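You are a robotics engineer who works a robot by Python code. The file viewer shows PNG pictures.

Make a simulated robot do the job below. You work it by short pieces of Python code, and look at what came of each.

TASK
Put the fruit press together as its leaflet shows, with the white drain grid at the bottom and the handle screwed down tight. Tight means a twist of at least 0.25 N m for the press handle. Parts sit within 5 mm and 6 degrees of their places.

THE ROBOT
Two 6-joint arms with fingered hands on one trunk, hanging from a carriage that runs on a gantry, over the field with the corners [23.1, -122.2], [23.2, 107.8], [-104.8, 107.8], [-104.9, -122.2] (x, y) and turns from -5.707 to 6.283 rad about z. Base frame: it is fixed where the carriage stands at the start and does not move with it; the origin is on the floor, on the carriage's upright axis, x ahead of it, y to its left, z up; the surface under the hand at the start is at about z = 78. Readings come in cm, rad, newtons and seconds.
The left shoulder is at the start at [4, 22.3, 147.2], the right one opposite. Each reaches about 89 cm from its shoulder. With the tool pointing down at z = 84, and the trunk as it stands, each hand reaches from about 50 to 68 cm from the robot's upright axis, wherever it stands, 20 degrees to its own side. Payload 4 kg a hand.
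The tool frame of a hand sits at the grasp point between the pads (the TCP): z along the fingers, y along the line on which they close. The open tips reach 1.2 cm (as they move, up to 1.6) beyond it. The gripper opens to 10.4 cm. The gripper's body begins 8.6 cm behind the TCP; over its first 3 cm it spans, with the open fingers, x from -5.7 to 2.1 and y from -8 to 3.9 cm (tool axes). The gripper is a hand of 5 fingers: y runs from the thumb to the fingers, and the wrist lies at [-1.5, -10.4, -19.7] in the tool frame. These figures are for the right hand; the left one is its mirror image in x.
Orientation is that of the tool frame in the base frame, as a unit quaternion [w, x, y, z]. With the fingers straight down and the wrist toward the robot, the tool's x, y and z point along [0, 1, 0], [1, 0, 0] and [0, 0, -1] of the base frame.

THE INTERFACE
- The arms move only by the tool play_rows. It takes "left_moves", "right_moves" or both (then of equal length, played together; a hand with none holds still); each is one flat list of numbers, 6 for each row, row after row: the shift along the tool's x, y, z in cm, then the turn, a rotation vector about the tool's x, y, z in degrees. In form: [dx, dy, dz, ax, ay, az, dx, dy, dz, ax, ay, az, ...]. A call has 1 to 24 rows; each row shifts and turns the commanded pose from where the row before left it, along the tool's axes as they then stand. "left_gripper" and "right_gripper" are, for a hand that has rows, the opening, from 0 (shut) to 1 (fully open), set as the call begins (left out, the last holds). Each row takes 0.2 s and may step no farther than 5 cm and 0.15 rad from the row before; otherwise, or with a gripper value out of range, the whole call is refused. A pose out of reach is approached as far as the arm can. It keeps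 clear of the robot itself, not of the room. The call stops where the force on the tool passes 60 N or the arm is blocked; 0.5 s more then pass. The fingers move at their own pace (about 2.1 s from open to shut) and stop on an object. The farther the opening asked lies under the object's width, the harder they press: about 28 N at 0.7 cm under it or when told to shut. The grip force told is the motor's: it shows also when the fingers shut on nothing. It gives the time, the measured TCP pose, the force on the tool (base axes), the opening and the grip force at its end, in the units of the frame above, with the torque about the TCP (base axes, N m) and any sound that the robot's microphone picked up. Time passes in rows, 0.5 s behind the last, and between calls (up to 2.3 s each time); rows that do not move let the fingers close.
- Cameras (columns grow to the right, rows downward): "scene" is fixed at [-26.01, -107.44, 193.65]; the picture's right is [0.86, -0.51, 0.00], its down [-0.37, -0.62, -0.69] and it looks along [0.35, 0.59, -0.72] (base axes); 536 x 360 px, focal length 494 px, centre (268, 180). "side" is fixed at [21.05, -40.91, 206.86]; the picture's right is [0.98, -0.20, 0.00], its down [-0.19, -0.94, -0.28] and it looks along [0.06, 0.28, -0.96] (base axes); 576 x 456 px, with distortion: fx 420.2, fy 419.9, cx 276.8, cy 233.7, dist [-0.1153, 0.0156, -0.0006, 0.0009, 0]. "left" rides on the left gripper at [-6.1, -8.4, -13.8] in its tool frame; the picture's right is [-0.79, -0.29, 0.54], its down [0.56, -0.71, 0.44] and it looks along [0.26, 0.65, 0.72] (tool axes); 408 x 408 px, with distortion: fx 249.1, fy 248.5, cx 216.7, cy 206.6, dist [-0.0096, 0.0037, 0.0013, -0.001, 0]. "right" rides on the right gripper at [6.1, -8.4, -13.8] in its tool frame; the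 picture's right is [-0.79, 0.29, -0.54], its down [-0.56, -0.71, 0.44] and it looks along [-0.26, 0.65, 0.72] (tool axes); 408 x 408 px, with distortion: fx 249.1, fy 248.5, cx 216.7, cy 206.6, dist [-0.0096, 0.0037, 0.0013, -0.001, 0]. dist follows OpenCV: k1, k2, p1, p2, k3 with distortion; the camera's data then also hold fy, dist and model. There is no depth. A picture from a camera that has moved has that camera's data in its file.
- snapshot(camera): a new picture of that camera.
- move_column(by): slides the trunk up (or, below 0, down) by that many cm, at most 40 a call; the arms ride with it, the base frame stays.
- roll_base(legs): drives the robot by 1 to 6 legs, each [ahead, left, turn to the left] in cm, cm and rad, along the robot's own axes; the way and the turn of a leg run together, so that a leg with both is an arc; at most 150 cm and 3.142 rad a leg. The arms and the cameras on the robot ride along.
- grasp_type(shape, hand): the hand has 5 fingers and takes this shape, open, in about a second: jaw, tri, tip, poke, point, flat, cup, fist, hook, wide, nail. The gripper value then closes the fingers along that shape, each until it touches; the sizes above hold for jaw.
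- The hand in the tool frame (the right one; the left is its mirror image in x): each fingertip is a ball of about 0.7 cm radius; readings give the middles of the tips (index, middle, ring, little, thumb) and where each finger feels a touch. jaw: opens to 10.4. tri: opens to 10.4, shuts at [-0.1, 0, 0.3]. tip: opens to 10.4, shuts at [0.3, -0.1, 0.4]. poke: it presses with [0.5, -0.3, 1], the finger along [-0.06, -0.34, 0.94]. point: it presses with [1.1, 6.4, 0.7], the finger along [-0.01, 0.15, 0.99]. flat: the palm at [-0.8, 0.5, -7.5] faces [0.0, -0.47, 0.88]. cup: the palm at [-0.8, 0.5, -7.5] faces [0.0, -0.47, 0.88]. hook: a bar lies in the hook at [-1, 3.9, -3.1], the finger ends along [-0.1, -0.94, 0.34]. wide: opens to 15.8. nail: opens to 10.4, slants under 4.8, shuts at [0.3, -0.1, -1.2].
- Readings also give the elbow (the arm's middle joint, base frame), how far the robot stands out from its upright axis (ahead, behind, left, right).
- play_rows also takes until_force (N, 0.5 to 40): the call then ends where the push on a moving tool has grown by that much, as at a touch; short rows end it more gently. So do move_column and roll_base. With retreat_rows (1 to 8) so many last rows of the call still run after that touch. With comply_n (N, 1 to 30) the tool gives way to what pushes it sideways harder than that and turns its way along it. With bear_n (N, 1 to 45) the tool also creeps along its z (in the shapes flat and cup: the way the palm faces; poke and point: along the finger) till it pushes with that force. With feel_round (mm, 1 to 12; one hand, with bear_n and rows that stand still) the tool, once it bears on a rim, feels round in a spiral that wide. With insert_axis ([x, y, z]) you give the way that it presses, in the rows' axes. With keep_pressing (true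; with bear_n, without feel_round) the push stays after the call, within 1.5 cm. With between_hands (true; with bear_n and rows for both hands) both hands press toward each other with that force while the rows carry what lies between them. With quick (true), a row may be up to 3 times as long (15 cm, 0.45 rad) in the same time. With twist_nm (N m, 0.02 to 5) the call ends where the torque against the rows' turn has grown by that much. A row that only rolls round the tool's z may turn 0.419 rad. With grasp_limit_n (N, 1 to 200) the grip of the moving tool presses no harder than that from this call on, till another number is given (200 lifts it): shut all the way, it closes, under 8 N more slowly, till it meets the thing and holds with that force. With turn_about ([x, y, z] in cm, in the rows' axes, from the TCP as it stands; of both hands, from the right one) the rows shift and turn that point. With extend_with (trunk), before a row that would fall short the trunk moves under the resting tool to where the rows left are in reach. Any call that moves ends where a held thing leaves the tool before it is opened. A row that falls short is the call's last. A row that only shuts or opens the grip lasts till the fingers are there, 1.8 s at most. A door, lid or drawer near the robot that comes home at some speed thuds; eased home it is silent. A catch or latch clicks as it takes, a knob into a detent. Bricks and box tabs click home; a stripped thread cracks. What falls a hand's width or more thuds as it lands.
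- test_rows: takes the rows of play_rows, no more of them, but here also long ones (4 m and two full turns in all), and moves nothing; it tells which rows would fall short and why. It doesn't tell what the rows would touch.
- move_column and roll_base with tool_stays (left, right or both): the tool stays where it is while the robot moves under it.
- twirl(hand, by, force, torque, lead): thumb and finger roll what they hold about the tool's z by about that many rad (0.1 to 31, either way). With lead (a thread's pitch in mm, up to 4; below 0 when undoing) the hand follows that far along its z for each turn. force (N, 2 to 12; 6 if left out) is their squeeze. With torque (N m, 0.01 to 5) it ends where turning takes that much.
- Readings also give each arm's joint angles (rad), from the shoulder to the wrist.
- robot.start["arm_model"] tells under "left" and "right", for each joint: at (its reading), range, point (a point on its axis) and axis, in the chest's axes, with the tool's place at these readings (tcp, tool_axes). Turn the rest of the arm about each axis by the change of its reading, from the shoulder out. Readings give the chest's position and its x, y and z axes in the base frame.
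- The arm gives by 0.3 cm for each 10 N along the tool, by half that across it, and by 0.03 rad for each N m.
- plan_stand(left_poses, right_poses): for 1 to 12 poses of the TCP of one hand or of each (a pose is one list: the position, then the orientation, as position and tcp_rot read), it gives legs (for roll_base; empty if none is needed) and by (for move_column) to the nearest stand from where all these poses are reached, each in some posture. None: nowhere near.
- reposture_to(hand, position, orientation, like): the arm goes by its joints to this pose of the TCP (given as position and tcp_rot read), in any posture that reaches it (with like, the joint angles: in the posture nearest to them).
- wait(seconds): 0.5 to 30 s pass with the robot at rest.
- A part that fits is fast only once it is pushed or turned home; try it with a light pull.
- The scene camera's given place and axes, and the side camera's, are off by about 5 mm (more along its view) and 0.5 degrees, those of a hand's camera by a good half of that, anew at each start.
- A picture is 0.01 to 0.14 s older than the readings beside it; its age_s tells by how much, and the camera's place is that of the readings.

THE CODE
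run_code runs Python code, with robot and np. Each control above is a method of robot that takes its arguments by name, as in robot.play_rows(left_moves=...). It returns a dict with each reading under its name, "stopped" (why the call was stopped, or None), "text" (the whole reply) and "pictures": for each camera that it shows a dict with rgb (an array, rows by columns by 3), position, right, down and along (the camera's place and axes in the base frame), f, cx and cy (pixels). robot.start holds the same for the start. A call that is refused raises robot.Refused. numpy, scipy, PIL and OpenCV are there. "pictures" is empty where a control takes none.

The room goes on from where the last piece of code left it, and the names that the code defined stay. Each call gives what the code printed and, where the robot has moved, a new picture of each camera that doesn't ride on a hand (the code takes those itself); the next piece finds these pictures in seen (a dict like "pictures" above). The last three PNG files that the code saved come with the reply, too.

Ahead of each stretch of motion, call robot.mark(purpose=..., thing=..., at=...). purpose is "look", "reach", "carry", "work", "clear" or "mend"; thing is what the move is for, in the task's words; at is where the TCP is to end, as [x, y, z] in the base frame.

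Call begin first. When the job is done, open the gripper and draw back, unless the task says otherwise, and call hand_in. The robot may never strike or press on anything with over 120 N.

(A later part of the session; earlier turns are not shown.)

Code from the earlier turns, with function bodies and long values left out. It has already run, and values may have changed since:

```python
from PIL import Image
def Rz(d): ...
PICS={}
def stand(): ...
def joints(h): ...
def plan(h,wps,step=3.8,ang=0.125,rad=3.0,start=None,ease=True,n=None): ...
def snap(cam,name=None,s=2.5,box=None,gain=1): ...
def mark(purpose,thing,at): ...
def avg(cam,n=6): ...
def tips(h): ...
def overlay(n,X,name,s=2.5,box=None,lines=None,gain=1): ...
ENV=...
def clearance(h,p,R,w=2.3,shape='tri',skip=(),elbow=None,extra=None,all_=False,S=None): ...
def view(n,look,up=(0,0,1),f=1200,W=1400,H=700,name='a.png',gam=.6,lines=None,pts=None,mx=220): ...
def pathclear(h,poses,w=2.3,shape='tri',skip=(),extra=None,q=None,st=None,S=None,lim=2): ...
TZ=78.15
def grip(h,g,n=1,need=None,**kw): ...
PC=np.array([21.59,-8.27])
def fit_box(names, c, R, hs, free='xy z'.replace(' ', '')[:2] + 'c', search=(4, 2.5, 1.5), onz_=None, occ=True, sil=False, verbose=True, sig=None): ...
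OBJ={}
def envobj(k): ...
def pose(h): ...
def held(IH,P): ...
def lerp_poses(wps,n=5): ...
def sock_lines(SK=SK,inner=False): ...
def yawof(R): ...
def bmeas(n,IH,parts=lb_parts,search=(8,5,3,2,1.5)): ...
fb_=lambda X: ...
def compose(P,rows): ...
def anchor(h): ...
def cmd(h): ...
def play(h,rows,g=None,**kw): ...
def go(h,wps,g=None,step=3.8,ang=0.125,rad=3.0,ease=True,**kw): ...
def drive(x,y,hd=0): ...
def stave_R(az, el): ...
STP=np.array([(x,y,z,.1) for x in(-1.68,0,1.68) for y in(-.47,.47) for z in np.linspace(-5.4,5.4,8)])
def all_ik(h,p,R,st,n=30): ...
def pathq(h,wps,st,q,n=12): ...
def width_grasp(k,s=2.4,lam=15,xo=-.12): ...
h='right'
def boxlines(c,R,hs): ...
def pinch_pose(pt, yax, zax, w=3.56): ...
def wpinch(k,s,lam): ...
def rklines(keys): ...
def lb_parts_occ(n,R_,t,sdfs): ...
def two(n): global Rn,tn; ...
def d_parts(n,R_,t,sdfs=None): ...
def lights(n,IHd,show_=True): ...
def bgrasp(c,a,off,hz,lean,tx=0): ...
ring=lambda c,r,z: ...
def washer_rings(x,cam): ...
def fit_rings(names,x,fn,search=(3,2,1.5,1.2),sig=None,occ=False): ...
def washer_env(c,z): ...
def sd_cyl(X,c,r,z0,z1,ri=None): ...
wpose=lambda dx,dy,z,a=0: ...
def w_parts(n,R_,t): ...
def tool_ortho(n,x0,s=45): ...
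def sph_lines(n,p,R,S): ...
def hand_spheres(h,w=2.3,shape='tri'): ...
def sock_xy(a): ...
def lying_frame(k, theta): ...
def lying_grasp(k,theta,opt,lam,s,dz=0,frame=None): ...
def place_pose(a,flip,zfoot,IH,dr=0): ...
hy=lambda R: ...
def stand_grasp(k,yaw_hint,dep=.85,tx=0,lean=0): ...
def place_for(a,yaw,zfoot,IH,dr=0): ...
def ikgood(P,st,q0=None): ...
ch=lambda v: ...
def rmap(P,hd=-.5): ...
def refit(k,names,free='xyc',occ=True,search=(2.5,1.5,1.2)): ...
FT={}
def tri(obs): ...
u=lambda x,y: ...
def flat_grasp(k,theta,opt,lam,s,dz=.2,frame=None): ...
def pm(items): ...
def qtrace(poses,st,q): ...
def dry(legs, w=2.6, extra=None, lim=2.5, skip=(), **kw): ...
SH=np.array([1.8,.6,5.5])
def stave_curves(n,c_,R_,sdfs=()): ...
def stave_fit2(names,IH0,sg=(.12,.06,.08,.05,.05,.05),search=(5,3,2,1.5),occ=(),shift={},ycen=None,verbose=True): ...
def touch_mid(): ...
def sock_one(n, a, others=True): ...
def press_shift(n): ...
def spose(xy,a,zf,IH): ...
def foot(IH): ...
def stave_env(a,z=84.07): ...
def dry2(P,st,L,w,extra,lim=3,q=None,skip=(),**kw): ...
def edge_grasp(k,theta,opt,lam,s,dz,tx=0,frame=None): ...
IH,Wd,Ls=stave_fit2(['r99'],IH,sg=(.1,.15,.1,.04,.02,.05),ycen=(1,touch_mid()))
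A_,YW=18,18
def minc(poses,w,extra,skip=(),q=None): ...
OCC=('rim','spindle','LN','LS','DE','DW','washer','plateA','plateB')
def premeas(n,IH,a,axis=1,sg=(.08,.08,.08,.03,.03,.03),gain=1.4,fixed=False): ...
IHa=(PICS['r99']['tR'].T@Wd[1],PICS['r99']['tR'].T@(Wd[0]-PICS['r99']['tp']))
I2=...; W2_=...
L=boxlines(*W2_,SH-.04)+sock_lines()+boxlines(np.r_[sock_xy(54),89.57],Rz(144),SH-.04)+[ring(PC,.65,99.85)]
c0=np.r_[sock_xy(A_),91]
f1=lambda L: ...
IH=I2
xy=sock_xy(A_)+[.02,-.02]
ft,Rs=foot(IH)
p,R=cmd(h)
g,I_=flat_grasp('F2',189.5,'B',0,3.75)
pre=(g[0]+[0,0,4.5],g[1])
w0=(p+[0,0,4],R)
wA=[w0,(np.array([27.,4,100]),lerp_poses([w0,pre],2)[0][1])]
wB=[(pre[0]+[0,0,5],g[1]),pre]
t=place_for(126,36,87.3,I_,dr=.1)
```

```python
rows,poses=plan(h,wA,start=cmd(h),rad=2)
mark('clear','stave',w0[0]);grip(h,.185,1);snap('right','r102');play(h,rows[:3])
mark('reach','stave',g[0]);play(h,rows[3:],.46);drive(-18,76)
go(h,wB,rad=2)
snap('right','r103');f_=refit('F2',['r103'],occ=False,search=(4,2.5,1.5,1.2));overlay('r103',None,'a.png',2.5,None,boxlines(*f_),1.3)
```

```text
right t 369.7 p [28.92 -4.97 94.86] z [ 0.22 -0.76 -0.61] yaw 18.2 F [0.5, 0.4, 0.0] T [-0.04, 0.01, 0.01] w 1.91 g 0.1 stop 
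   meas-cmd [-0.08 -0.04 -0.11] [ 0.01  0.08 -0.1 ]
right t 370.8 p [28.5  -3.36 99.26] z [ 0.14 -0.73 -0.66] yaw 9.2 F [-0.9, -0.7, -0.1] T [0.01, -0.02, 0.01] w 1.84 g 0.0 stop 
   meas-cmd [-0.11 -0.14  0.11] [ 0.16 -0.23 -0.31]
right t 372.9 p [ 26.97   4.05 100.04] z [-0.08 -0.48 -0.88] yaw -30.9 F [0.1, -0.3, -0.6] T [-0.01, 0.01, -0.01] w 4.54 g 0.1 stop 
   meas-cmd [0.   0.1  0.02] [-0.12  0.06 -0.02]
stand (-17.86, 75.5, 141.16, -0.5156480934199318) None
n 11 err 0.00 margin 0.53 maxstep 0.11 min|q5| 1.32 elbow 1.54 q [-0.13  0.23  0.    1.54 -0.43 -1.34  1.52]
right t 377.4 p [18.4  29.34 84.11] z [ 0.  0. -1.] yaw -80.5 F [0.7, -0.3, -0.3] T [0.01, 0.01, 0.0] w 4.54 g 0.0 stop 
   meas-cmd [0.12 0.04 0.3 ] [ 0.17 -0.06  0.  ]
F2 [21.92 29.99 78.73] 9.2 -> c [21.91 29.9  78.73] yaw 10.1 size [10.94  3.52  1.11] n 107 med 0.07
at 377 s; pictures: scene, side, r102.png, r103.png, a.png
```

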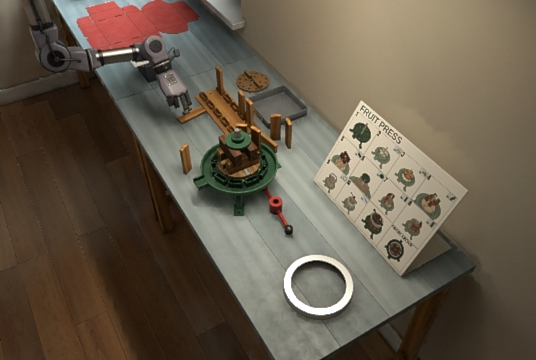

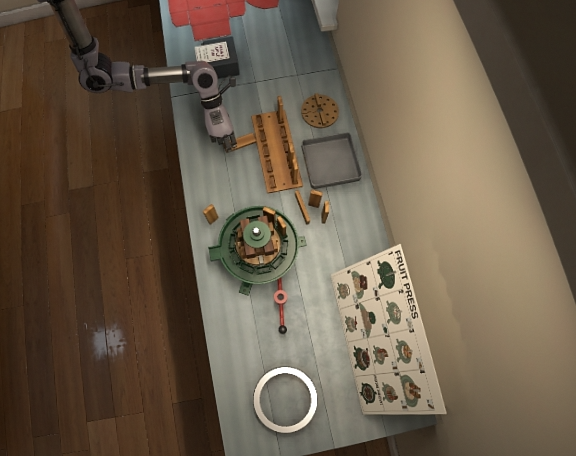

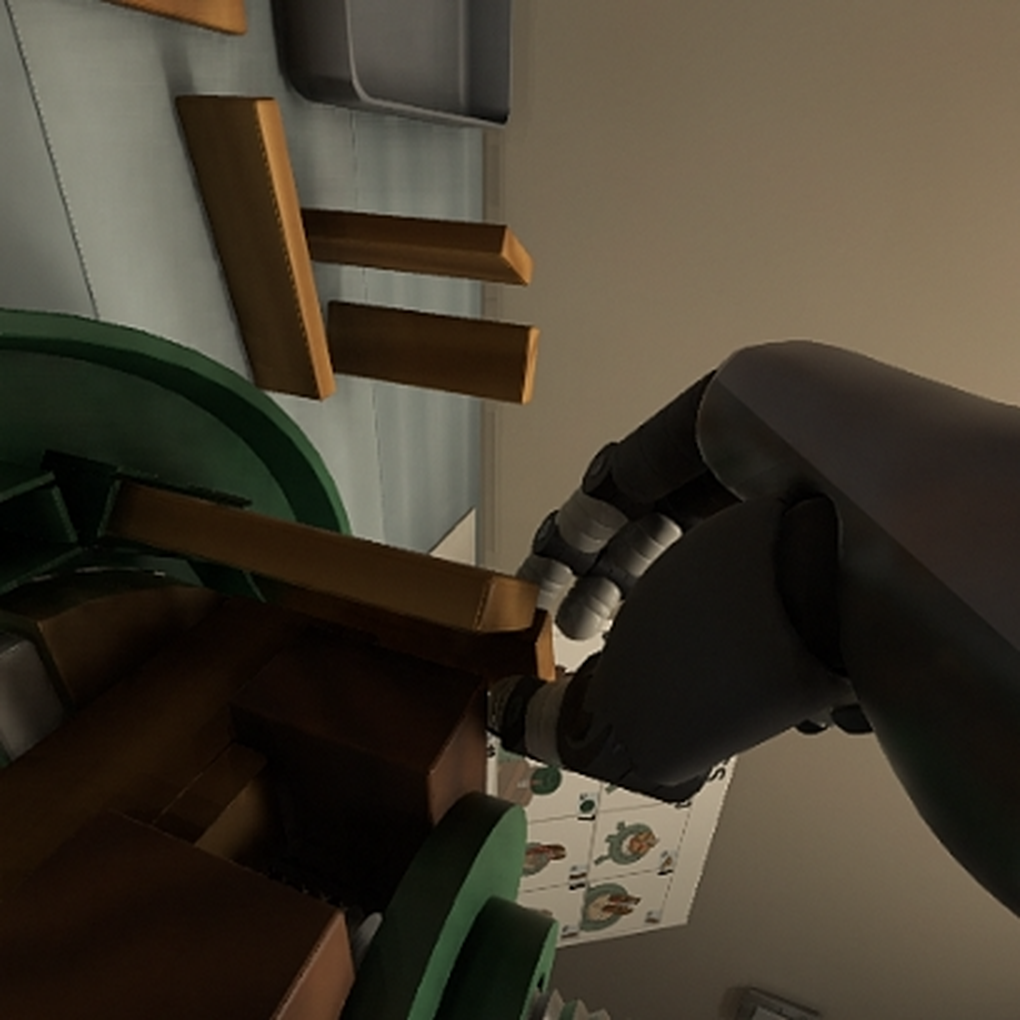

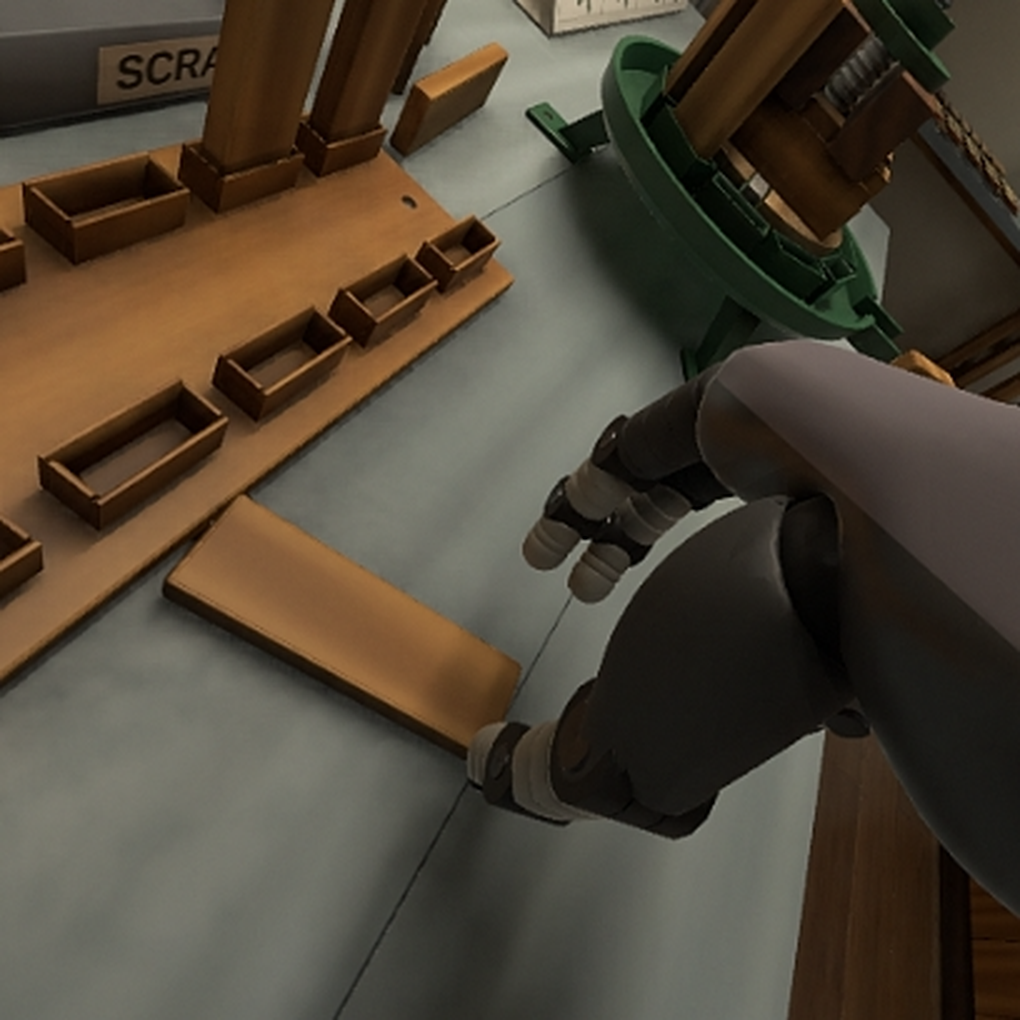

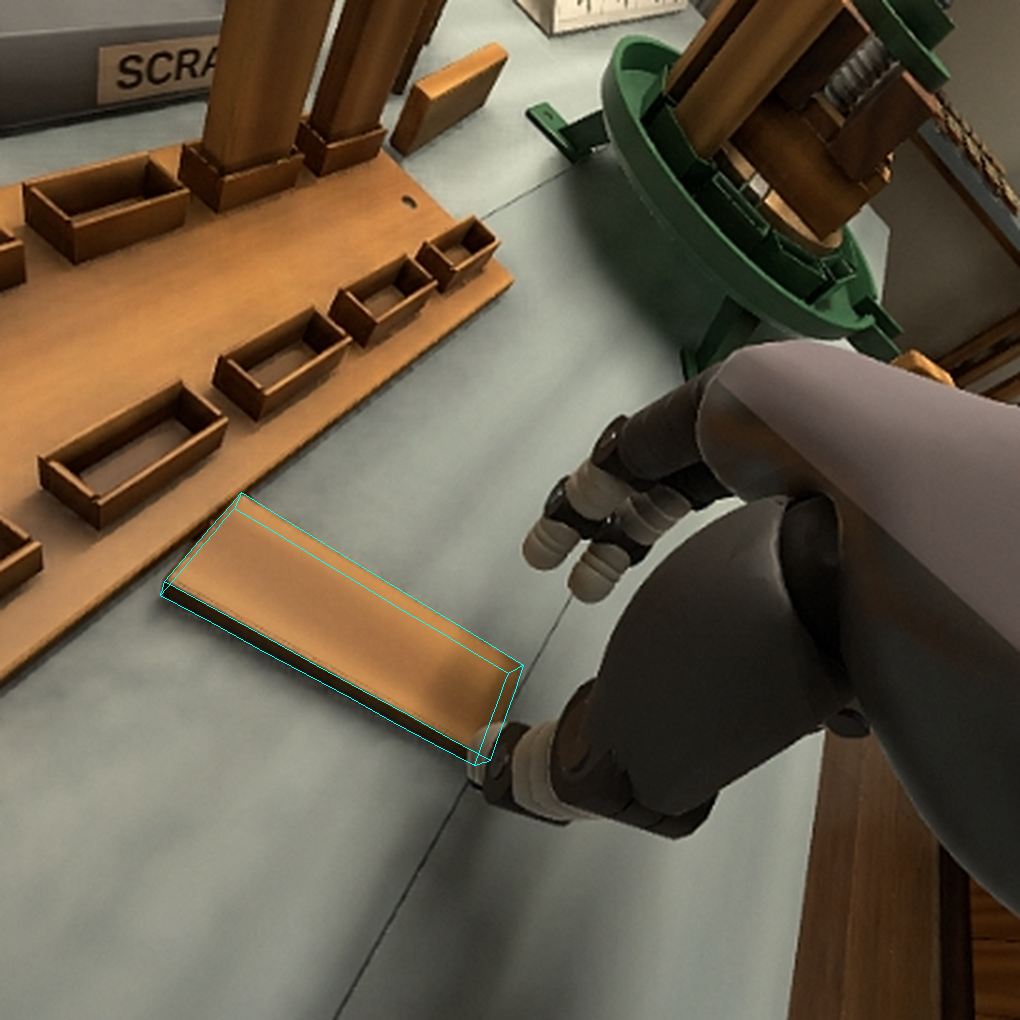

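```python
OBJ['F2']=(f_[0],f_[1],OBJ['F2'][2]);envobj('F2');fr=lying_frame('F2',yawof(f_[1])+180)
g,I_=flat_grasp('F2',0,'B',0,3.75,.2,frame=fr);g=(g[0]+g[1]@[0,.02,0],g[1])
go(h,[(g[0]+[0,0,1.1],g[1])],step=1.6,ease=False);d=(tips(h)[[0,1,4]]-fr[0])@fr[1];print(d)
go(h,[(g[0]+[0,0,-.5],g[1])],step=.3,ease=False,until_force=2.5)
d=(tips(h)[[0,1,4]]-fr[0])@fr[1];print(d,tips(h)[[0,1,4],2]-TZ)
```

```text
n 3 err 0.00 margin 0.61 maxstep 0.05 min|q5| 1.22 elbow 1.41 q [-0.11  0.21  0.    1.41 -0.46 -1.22  1.56]
right t 378.5 p [18.38 29.13 80.39] z [ 0.  0. -1.] yaw -80.0 F [-0.8, 0.7, -0.3] T [-0.01, 0.0, 0.02] w 4.54 g 0.1 stop 
   meas-cmd [ 0.1  -0.02 -0.02] [ 0.19 -0.01 -0.04]
[[ 3.26  1.23  2.79]
 [ 3.3   1.18  4.62]
 [-3.03  1.39  3.58]]
n 6 err 0.00 margin 0.60 maxstep 0.01 min|q5| 1.18 elbow 1.34 q [-0.09  0.2   0.    1.34 -0.47 -1.18  1.59]
right t 380.4 p [18.4  28.97 79.19] z [-0.  0. -1.] yaw -79.9 F [-0.5, 0.2, 1.1] T [0.0, 0.0, 0.0] w 4.69 g 0.1 stop stopped in row 6 (right hand): the force on the tool changed by as muc
    right_touch: [[1.23, 3.24, 1.29], -, -, -, [0.33, -3.63, 1.29]]
[[ 3.42  0.04  2.81]
 [ 3.46 -0.01  4.64]
 [-2.87  0.18  3.6 ]] [0.62 0.57 0.76]
at 380 s; pictures: scene, side
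```

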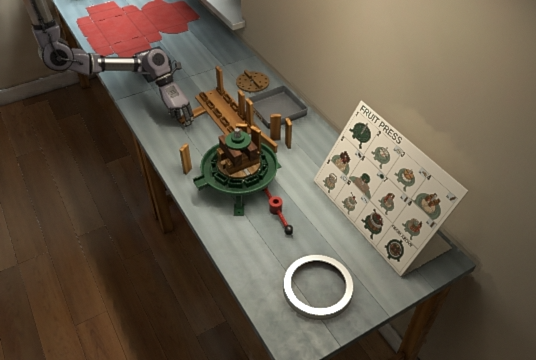

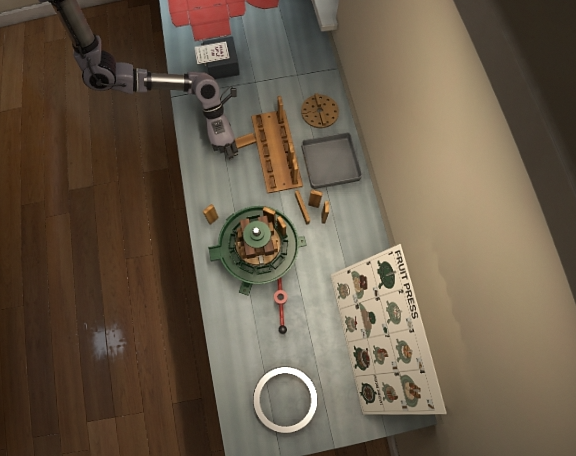

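```python
r=play(h,np.array([[0,-.05,.08,0,0,0],[0]*6,[0]*6,[0]*6,[0]*6],float),0,grasp_limit_n=16)
if r['right_gripper_force']<10: r=play(h,np.zeros((2,6)))
print((tips(h)[[0,1,4]]-fr[0])@fr[1],tips(h)[[0,1,4],2]-TZ)
p,R=pose(h);IH=(R.T@fr[1],R.T@(fr[0]-p));ENV.pop('F2',None);print(IH[1])
snap('right','r104');IH,Wd,Ls=stave_fit2(['r104'],IH,sg=(.1,.15,.1,.08,.02,.05),ycen=(0,touch_mid()));overlay('r104',None,'a.png',2.5,None,Ls,1.3);print(IH[1])
A_,YW=126,36;p,R=cmd(h)
t=place_for(A_,YW,87.3,IH,dr=.1);t1=place_for(A_,YW,90,IH,dr=3)
lift=(p+[-.6,0,6],R)
for nm,mids in(('a',[lerp_poses([lift,t1],2)[0]]),):
    m_=lerp_poses([lift,t1],3);wA=[lift,(np.array([19.,29,98]),lerp_poses([lift,t1],5)[0][1])];wB=[(m_[1][0]*[1,1,0]+[0,-2,101],m_[1][1]),t1,t]
    dry([wA,('drive',-20,53),wB],w=3.2,extra=held(IH,STP),lim=3)
```

```text
right t 381.9 p [18.36 29.04 79.18] z [ 0.  0. -1.] yaw -79.9 F [0.4, 0.8, 2.4] T [0.05, -0.02, 0.01] w 2.94 g 16.6 stop 
    right_touch: [[0.77, 1.67, 0.34], [-1.01, 1.57, 0.4], -, -, [0.04, -2.11, 0.4]]
   meas-cmd [-0.03  0.02  0.07] [ 0.08 -0.06  0.  ]
[[ 2.35  0.08  3.01]
 [ 2.28  0.06  4.71]
 [-2.26  0.13  3.65]] [0.66 0.64 0.71]
[ 3.65 -0.23  0.45]
in hand dx [0.06 0.02 0.03] deg [ 2.17 -0.37  0.09] | axis [-0.98 -0.17  0.01] foot [27.39 30.84 78.65] +- [0.03 0.06 0.12] yaw -80.0 n 261
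[ 3.71 -0.2   0.5 ]
7 rows clear {'table': (1.83, 'sph73', 'row0'), 'rack': (1.05, 'sph73', 'row0'), 'rackW': (1.51, 'sph73', 'row0')}
   e 0.00 margin 0.54 q1 0.19..0.24 q3 1.44..1.88 q5 -1.47..-1.25 dj 0.15
drive {} -> [16.9  6.4 98. ]
18 rows clear {'sockets': (1.0, 'sph41', 'row17'), 'plateB': (1.05, 'sph57', 'row17'), 'LN': (1.12, 'sph41', 'row17'), 'DW': (0.94, 'sph61', 'row17'), 'rib': (2.68, 'sph73', 'row17')}
   e 0.00 margin 0.49 q1 0.12..0.76 q3 1.41..1.88 q5 -1.43..-0.68 dj 0.11
at 382 s; pictures: scene, side, r104.png, a.png
```

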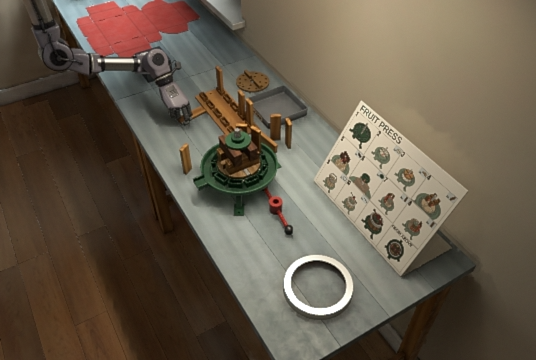

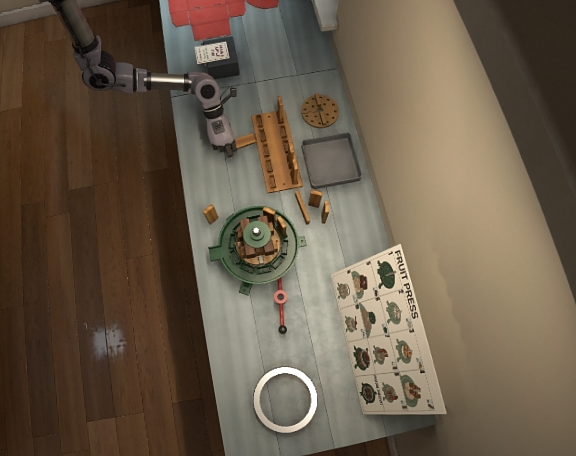

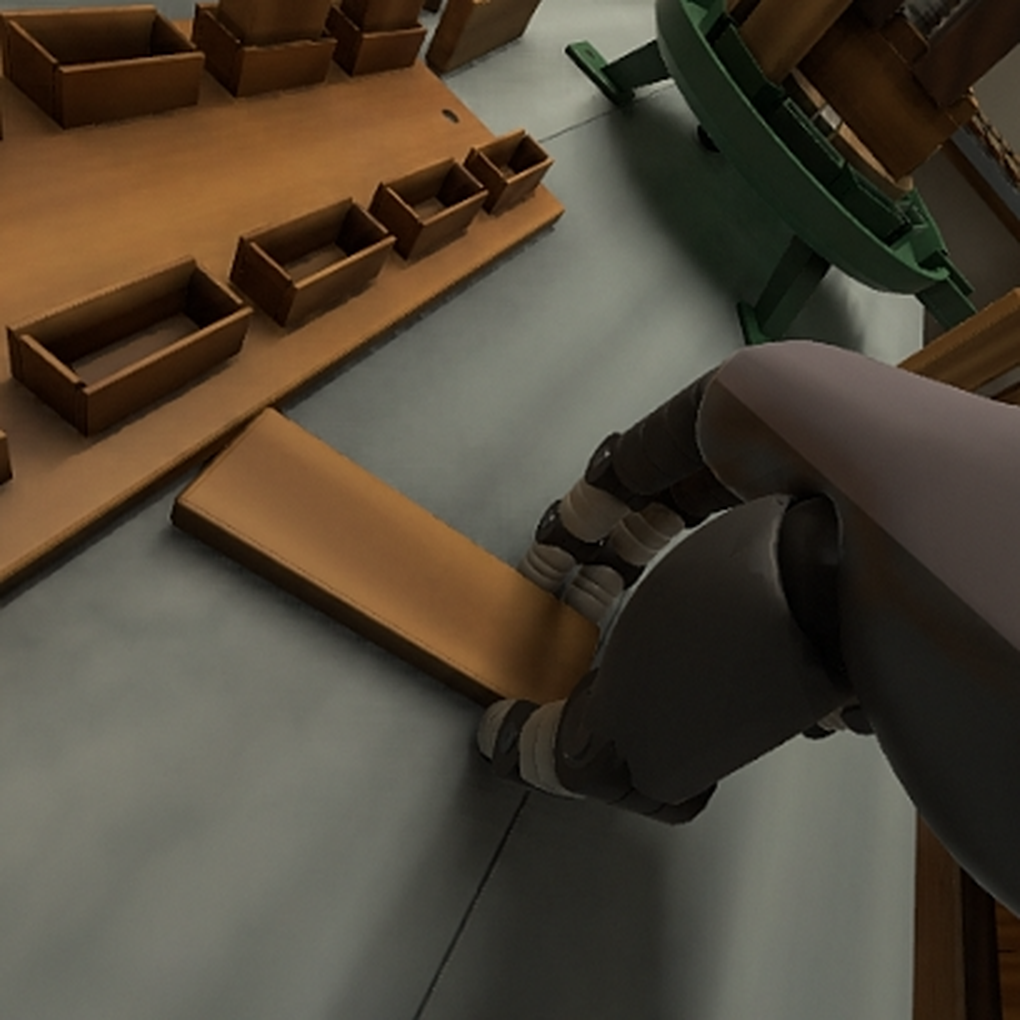

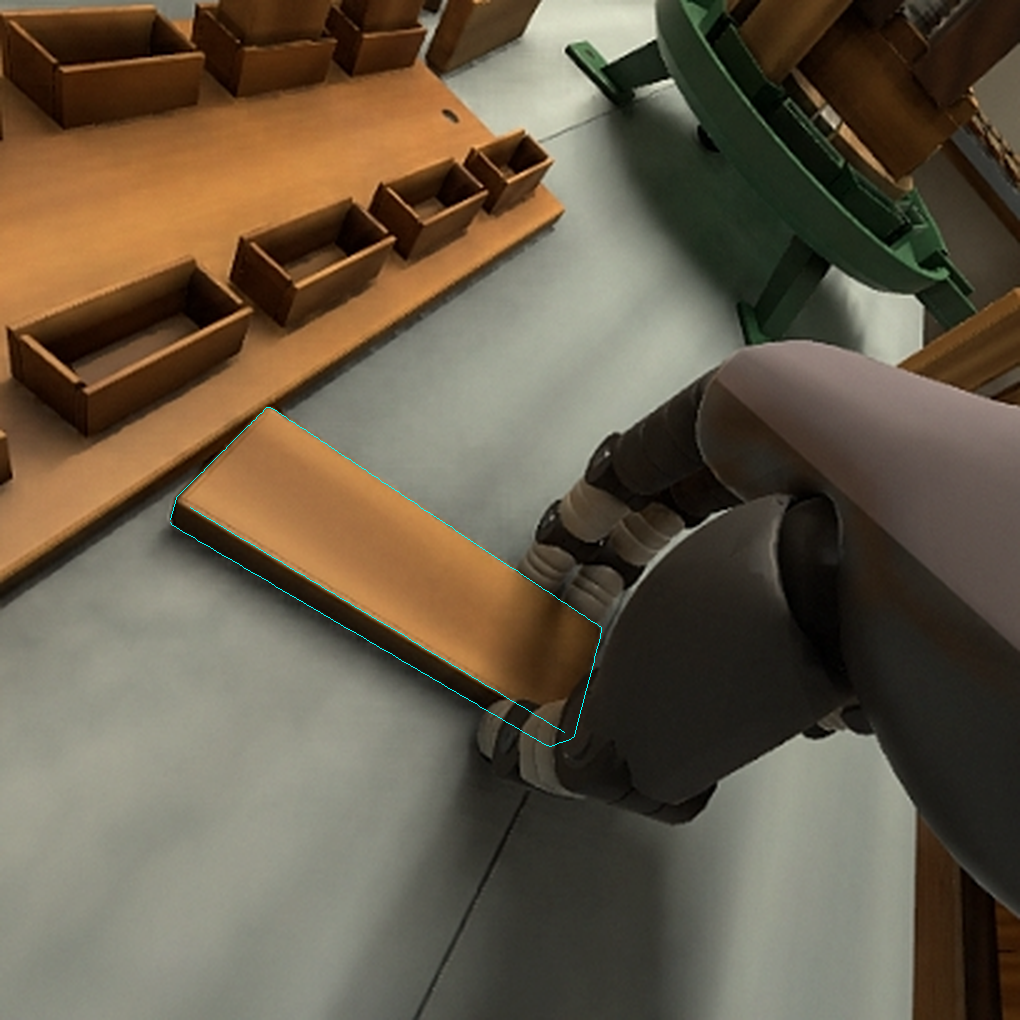

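```python
mark('carry','stave',place_for(A_,YW,84.1,IH)[0])
go(h,wA,rad=2,step=3.2)
snap('right','r105');IH,Wd,Ls=stave_fit2(['r105'],IH,sg=(.05,.05,.05,.05,.03,.03),ycen=(0,touch_mid()))
drive(-20,53)
t=place_for(A_,YW,87.3,IH,dr=.1);t1=place_for(A_,YW,89.5,IH,dr=2.5)
wB=[(np.array([15.5,4.,100.]),lerp_poses([cmd(h),t1],3)[1][1]),t1,t]
rows,poses=plan(h,wB,start=cmd(h),rad=2,step=3.2);qtrace(poses,stand(),joints(h));assert minc(poses,3.2,held(IH,STP))>.7
play(h,rows)
IH,xy=premeas('r106',IH,A_,axis=0,sg=(.05,.05,.06,.05,.02,.02),gain=1.8,fixed=True)
```

```text
n 8 err 0.00 margin 0.54 maxstep 0.12 min|q5| 1.23 elbow 1.42 q [-0.15  0.19  0.    1.88 -0.72 -1.47  1.02]
right t 383.9 p [18.68 29.27 97.87] z [-0.07 -0.35 -0.93] yaw -59.9 F [0.0, -0.1, -0.1] T [0.01, 0.03, -0.03] w 2.9 g 16.2 stop 
    right_touch: [[0.69, 1.6, 0.42], [-0.99, 1.64, 0.4], -, -, [-0.11, -1.98, 0.29]]
   meas-cmd [-0.32  0.27 -0.13] [-0.17  0.08 -0.03]
in hand dx [0.01 0.01 0.01] deg [ 1.44 -1.15 -0.53] | axis [-0.87 -0.43  0.26] foot [26.53 33.21 95.01] +- [0.04 0.08 0.1 ] yaw -60.4 n 261
stand (-20.05, 53.04, 141.19, -0.3380411767591411) None
   e 0.00 margin 0.49 q1 0.17..0.78 q3 1.42..1.88 q5 -1.42..-0.68 dj 0.11
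clear {'sockets': (1.0, 'sph41', 'row17'), 'plateB': (1.05, 'sph57', 'row17'), 'LN': (1.12, 'sph42', 'row17'), 'DW': (0.94, 'sph59', 'row17')}
right t 390.2 p [16.71 -1.58 96.64] z [ 0.64 -0.77 -0.03] yaw 39.9 F [0.5, -0.6, -0.6] T [0.03, 0.01, 0.0] w 2.76 g 16.4 stop 
    right_touch: [[0.67, 1.59, 0.41], [-1.08, 1.63, 0.33], -, -, [-0.01, -1.97, 0.34]]
   meas-cmd [-0.03 -0.27  0.11] [-0.19  0.09  0.37]
in hand dx [ 0.09 -0.    0.02] deg [-2.26  0.29  0.96] | axis [-0.01 -0.01  1.  ] foot [16.96 -1.98 87.33] +- [0.05 0.02 0.02] yaw 38.6 n 513
shift [ 0.17 -0.07  0.01] deg [-0.01  0.01  0.09] n 215
socket [17.12 -1.95] [ 0.17 -0.07  0.01] foot-socket radial, tangential [0.07 0.14]
at 390 s; pictures: scene, side, r105.png, r106.png, a.png
```

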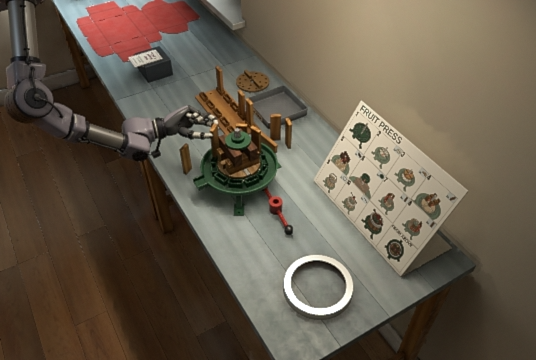

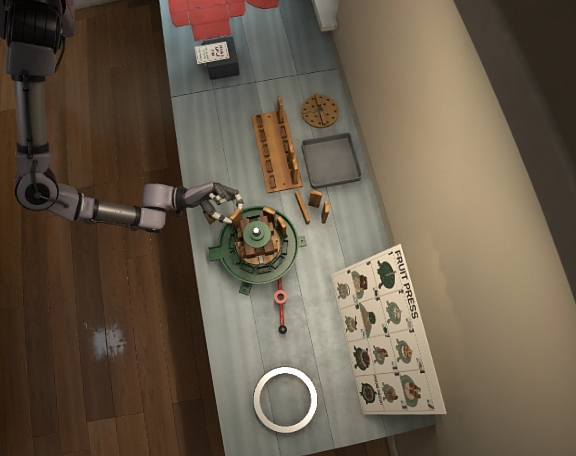

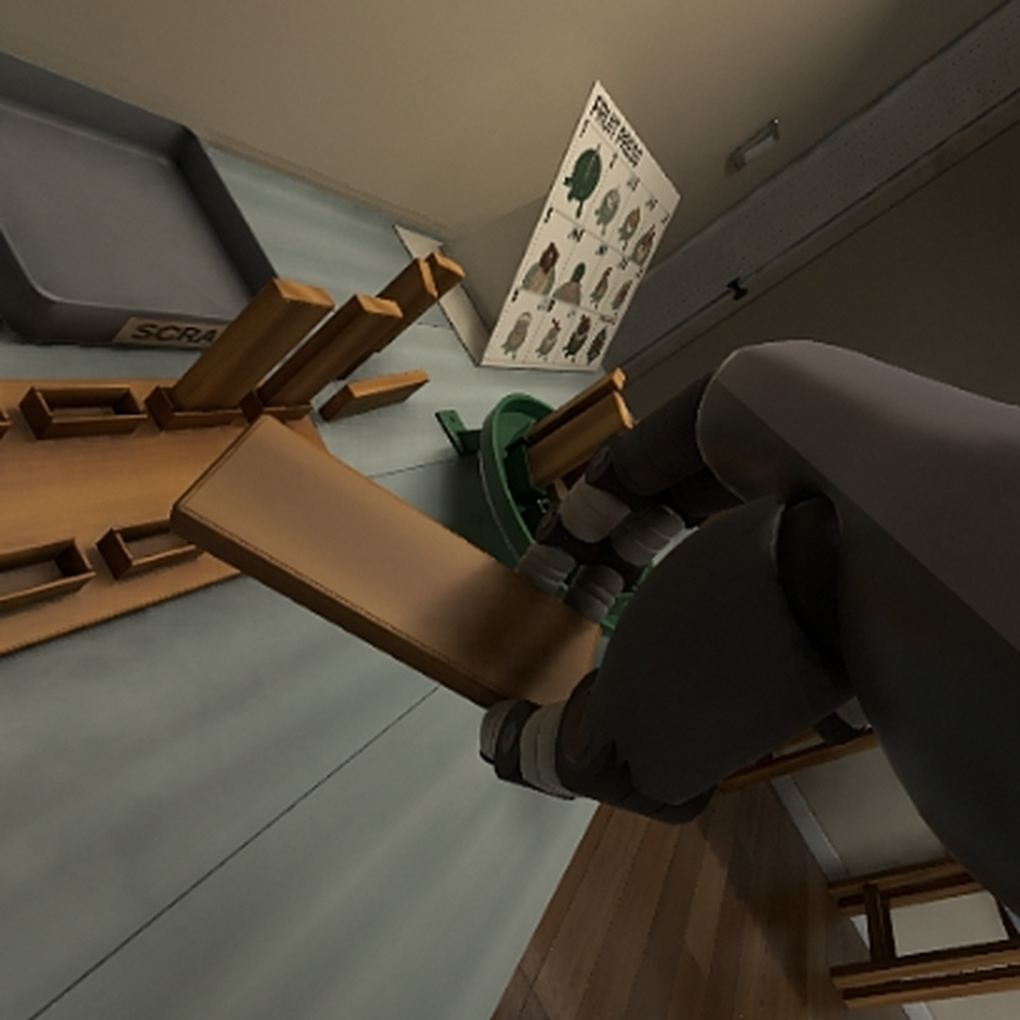

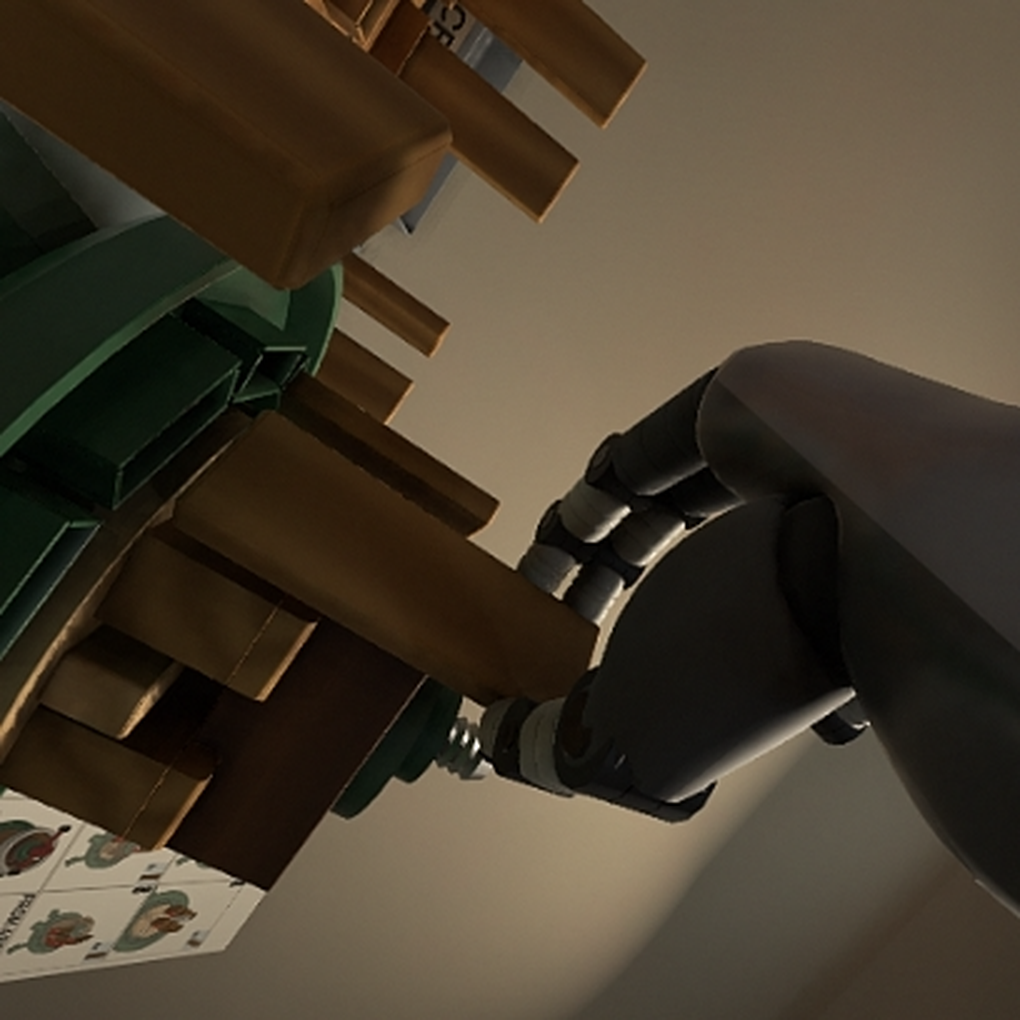

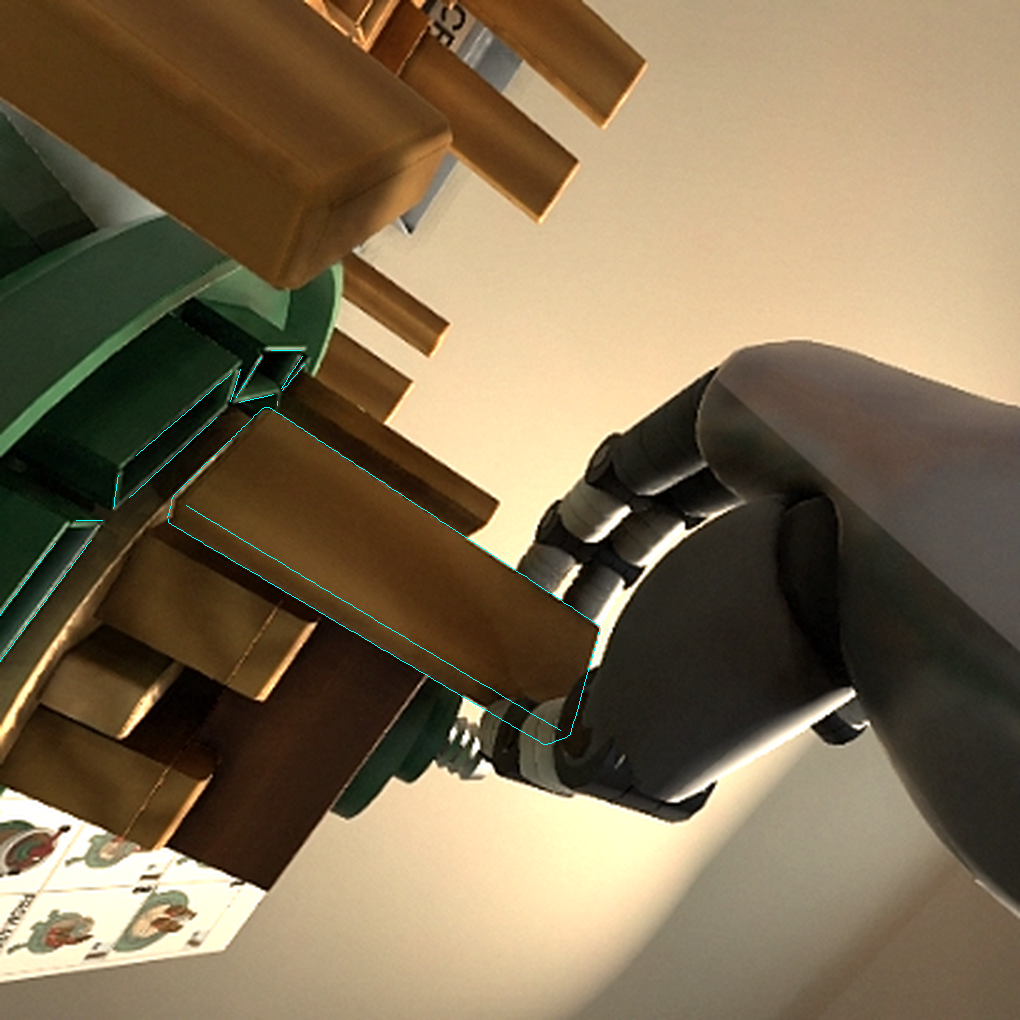

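```python
xy=np.array([17.0,-1.93]);print(clearance(h,*spose(xy,A_,84.,IH),w=4.6,all_=3))
r=go(h,[spose(xy,A_,86.7,IH),spose(xy,A_,83.9,IH)],step=.35,ang=.03,rad=0,ease=False,until_force=3)
ft,Rs=foot(IH);print('foot',ft,'err',ft[:2]-xy,'yaw %.1f'%yawof(Rs),Rs[:,2]);snap('right','r107')
```

```text
{'Sc': (2.32, 24), 'LN': (2.09, 20), 'DW': (2.26, 20)}
n 10 err 0.01 margin 0.58 maxstep 0.04 min|q5| 0.66 elbow 1.30 q [-0.5   0.68  0.    1.3  -2.26 -0.67  1.52]
right t 392.9 p [17.06 -1.4  93.23] z [ 0.6  -0.8  -0.02] yaw 37.2 F [0.4, 0.4, 2.5] T [0.04, 0.0, -0.06] w 2.75 g 16.1 stop stopped in row 10 (right hand): the force on the tool changed by as mu
    right_touch: [[0.7, 1.64, 0.36], [-0.99, 1.59, 0.35], -, -, [-0.12, -2.05, 0.31]]
foot [17.24 -1.9  83.91] err [0.24 0.03] yaw 36.0 [-0. -0.  1.]
at 393 s; pictures: scene, side, r107.png
```

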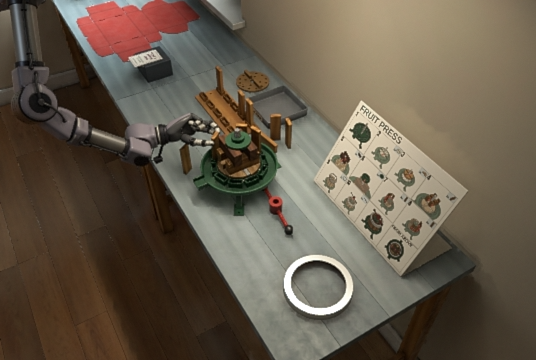

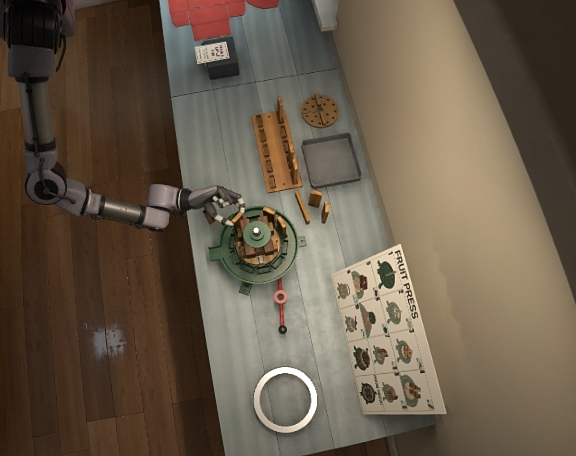

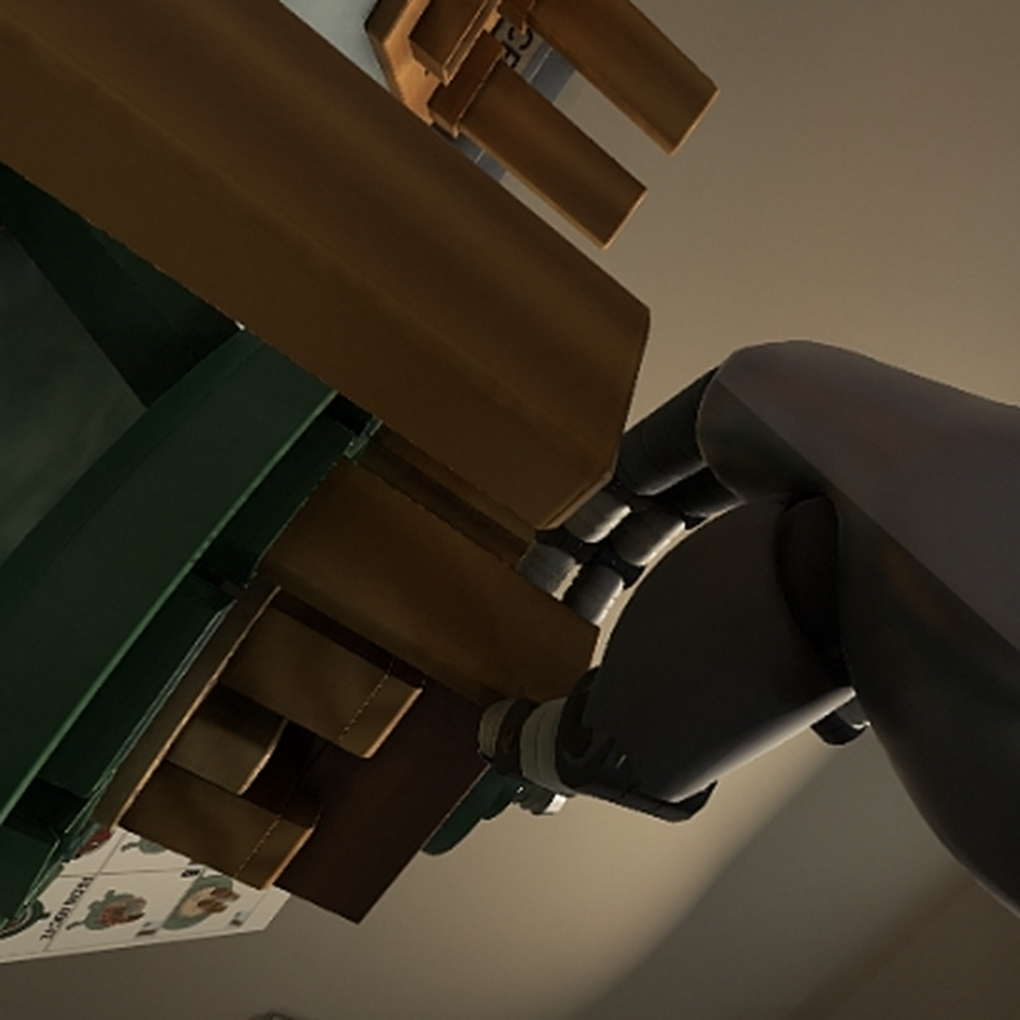

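```python
ENV['s126']=stave_env(126)
for k in('Sa','Sb','L2'): OBJ[k]=(np.r_[FT[k][0][:2],84.6],FT[k][1],OBJ[k][2]);envobj(k)
p,R=cmd(h);g,I_=stand_grasp('Sb',0,tx=-10);pre=(g[0]+[0,0,3.5],g[1])
w0=(p-R[:,2]*1.5+[0,0,4],R);m_=lerp_poses([w0,pre],2)[0]
wA=[w0,(np.array([25.,9,100]),m_[1]),(pre[0]+[-1,-.5,2.5],g[1]),pre]
dry([wA,[g]],w=4.6,lim=3)
t=place_for(90,-90,87.3,I_,dr=.1);t1=place_for(90,-90,89,I_,dr=4)
lift=(g[0]+[0,0,3],g[1]);m_=lerp_poses([lift,t1],2)[0]
dry2(g,stand(),[lift,(m_[0]+[0,0,2.5],m_[1]),t1,t],.6,held(I_,STP),skip=('Sb',))
XS=np.arange(-34,15,7);YS=np.arange(75,20,-10);print(XS)
pm([('234/-126',place_for(234,-126,86.5,stand_grasp('Se',0,tx=6)[1])),('198/-162',place_for(198,-162,86.5,stand_grasp('Se',0,tx=6)[1])),('Se-16',stand_grasp('Se',0,tx=6)[0]),('Sd-114',stand_grasp('Sd',-114,tx=6)[0]),('Sd66',stand_grasp('Sd',66,tx=6)[0])])
```

```text
16 rows clear {'DW': (2.5, 'sph20', 'row0'), 's126': (0.02, 'sph20', 'row0'), 'Sb': (2.38, 'sph20', 'row15')}
   e 0.01 margin 0.55 q1 0.18..0.73 q3 1.39..1.95 q5 -0.99..-0.42 dj 0.37
1 rows clear {'Sb': (1.49, 'sph20', 'row0'), 'Sa': (2.23, 'sph11', 'row0')}
   e 0.00 margin 0.56 q1 0.16..0.16 q3 1.46..1.46 q5 -0.82..-0.82 dj 0.00
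16 rows clear {'table': (2.94, 'sph73', 'row0'), 'rack': (2.14, 'sph73', 'row0'), 'rackE': (0.74, 'sph73', 'row0'), 'Sa': (0.99, 'sph41', 'row1'), 'rim': (2.71, 'sph49', 'row14'), 'sockets': (1.0, 'sph41', 'row15'), 'plateA': (1.26, 'sph57', 'row15'), 'rib': (1.34, 'sph57', 'row15'), 'plateB': (1.13, 'sph57', 'row15'), 's54': (1.19, 'sph73', 'row15'), 's126': (1.19, 'sph41', 'row15'), 'spindle': (2.57, 'sph6', 'row15'), 'DE': (2.31, 'sph75', 'row15'), 'DW': (2.21, 'sph43', 'row15'), 'washer': (2.39, 'sph5', 'row15')}
   e 0.00 margin 0.28 q1 0.16..0.36 q3 1.52..1.77 q5 -1.72..-0.88 dj 0.15
[-34 -27 -20 -13  -6   1   8]
     234/-12|198/-16|Se-16  |Sd-114 |Sd66   
  75       .|      .|       |      #|       
  65    #.  |   +.  |     #+|    .##|      #
  55  +++   | . .   |   +###|    #++|    ##+
  45 +...   |.      |  .####|   ++..|   +###
  35 .      |       |  ++###|   ....|   ####
  25        |       |  .....|       |  +++++
at 393 s; pictures: none, as the robot has not moved
```

```python
w0=(p-R[:,2]*2.2+[0,0,2.5],R);w1=(p-R[:,2]*1.8+[0,1,5.5],lerp_poses([w0,pre],8)[0][1]);m_=lerp_poses([w0,pre],2)[0]
wA=[w0,w1,(np.array([25.,9,100]),m_[1]),(pre[0]+[-1,-.5,2.5],g[1]),pre]
rows,poses=plan(h,wA,start=cmd(h),rad=1.5,ang=.115);qtrace(poses,stand(),joints(h));pathclear(h,poses,w=4.8,lim=3)
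mark('clear','stave',w0[0]);grip(h,.475,1);play(h,rows[:4])
mark('reach','stave',g[0]);play(h,rows[4:],.26)
def standfit(k,n,free='xyabc'):
    c,R_,hs=OBJ[k];print(k,c.round(2),'%.1f'%yawof(R_),end=' -> ');f=fit_box([n],c,R_,np.array([1.76,.555,5.47]),free=free,search=(5,3,2,1.5),occ=False,sig=[.3,.3,.02,.02,.06] if len(free)==5 else [.3,.3,.08])
    print('top',f[0]+5.5*f[1][:,2],f[1][:,2]);overlay(n,None,'a.png',2.5,None,boxlines(*f),1.4);OBJ[k]=(f[0],f[1],hs);envobj(k)
snap('right','r108');standfit('Sb','r108')
```

```text
e 0.01 margin 0.48 q1 0.18..0.77 q3 1.39..1.95 q5 -0.99..-0.45 dj 0.35
clear {'DW': (2.99, 'sph20', 'row0'), 's126': (0.35, 'sph20', 'row0'), 'Sb': (2.44, 'sph20', 'row16')}
right t 394.4 p [17.05 -1.41 93.18] z [ 0.61 -0.8  -0.02] yaw 37.3 F [0.1, 0.0, -0.5] T [0.01, 0.01, -0.05] w 4.87 g 0.1 stop 
   meas-cmd [-0.01 -0.01 -0.04] [-0.04  0.07  0.06]
right t 395.7 p [17.61  2.54 98.94] z [ 0.53 -0.79 -0.3 ] yaw 31.7 F [-1.1, -0.7, -0.3] T [-0.02, 0.0, 0.0] w 4.9 g 0.0 stop 
   meas-cmd [-0.12 -0.04 -0.06] [-0.06  0.27 -0.22]
right t 398.7 p [37.06 18.83 93.17] z [ 0.17 -0.   -0.99] yaw -0.9 F [0.3, -0.5, -0.3] T [-0.02, -0.01, 0.01] w 2.83 g 0.1 stop 
   meas-cmd [-0.15 -0.06  0.1 ] [ 0.04  0.17 -0.03]
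Sb [37.21 18.81 84.6 ] 89.2 -> c [37.07 18.98 84.6 ] yaw 91.5 size [ 3.52  1.11 10.94] n 102 med 0.31
top [37.25 18.81 90.09] [ 0.03 -0.03  1.  ]
at 399 s; pictures: scene, side, r108.png, a.png
```

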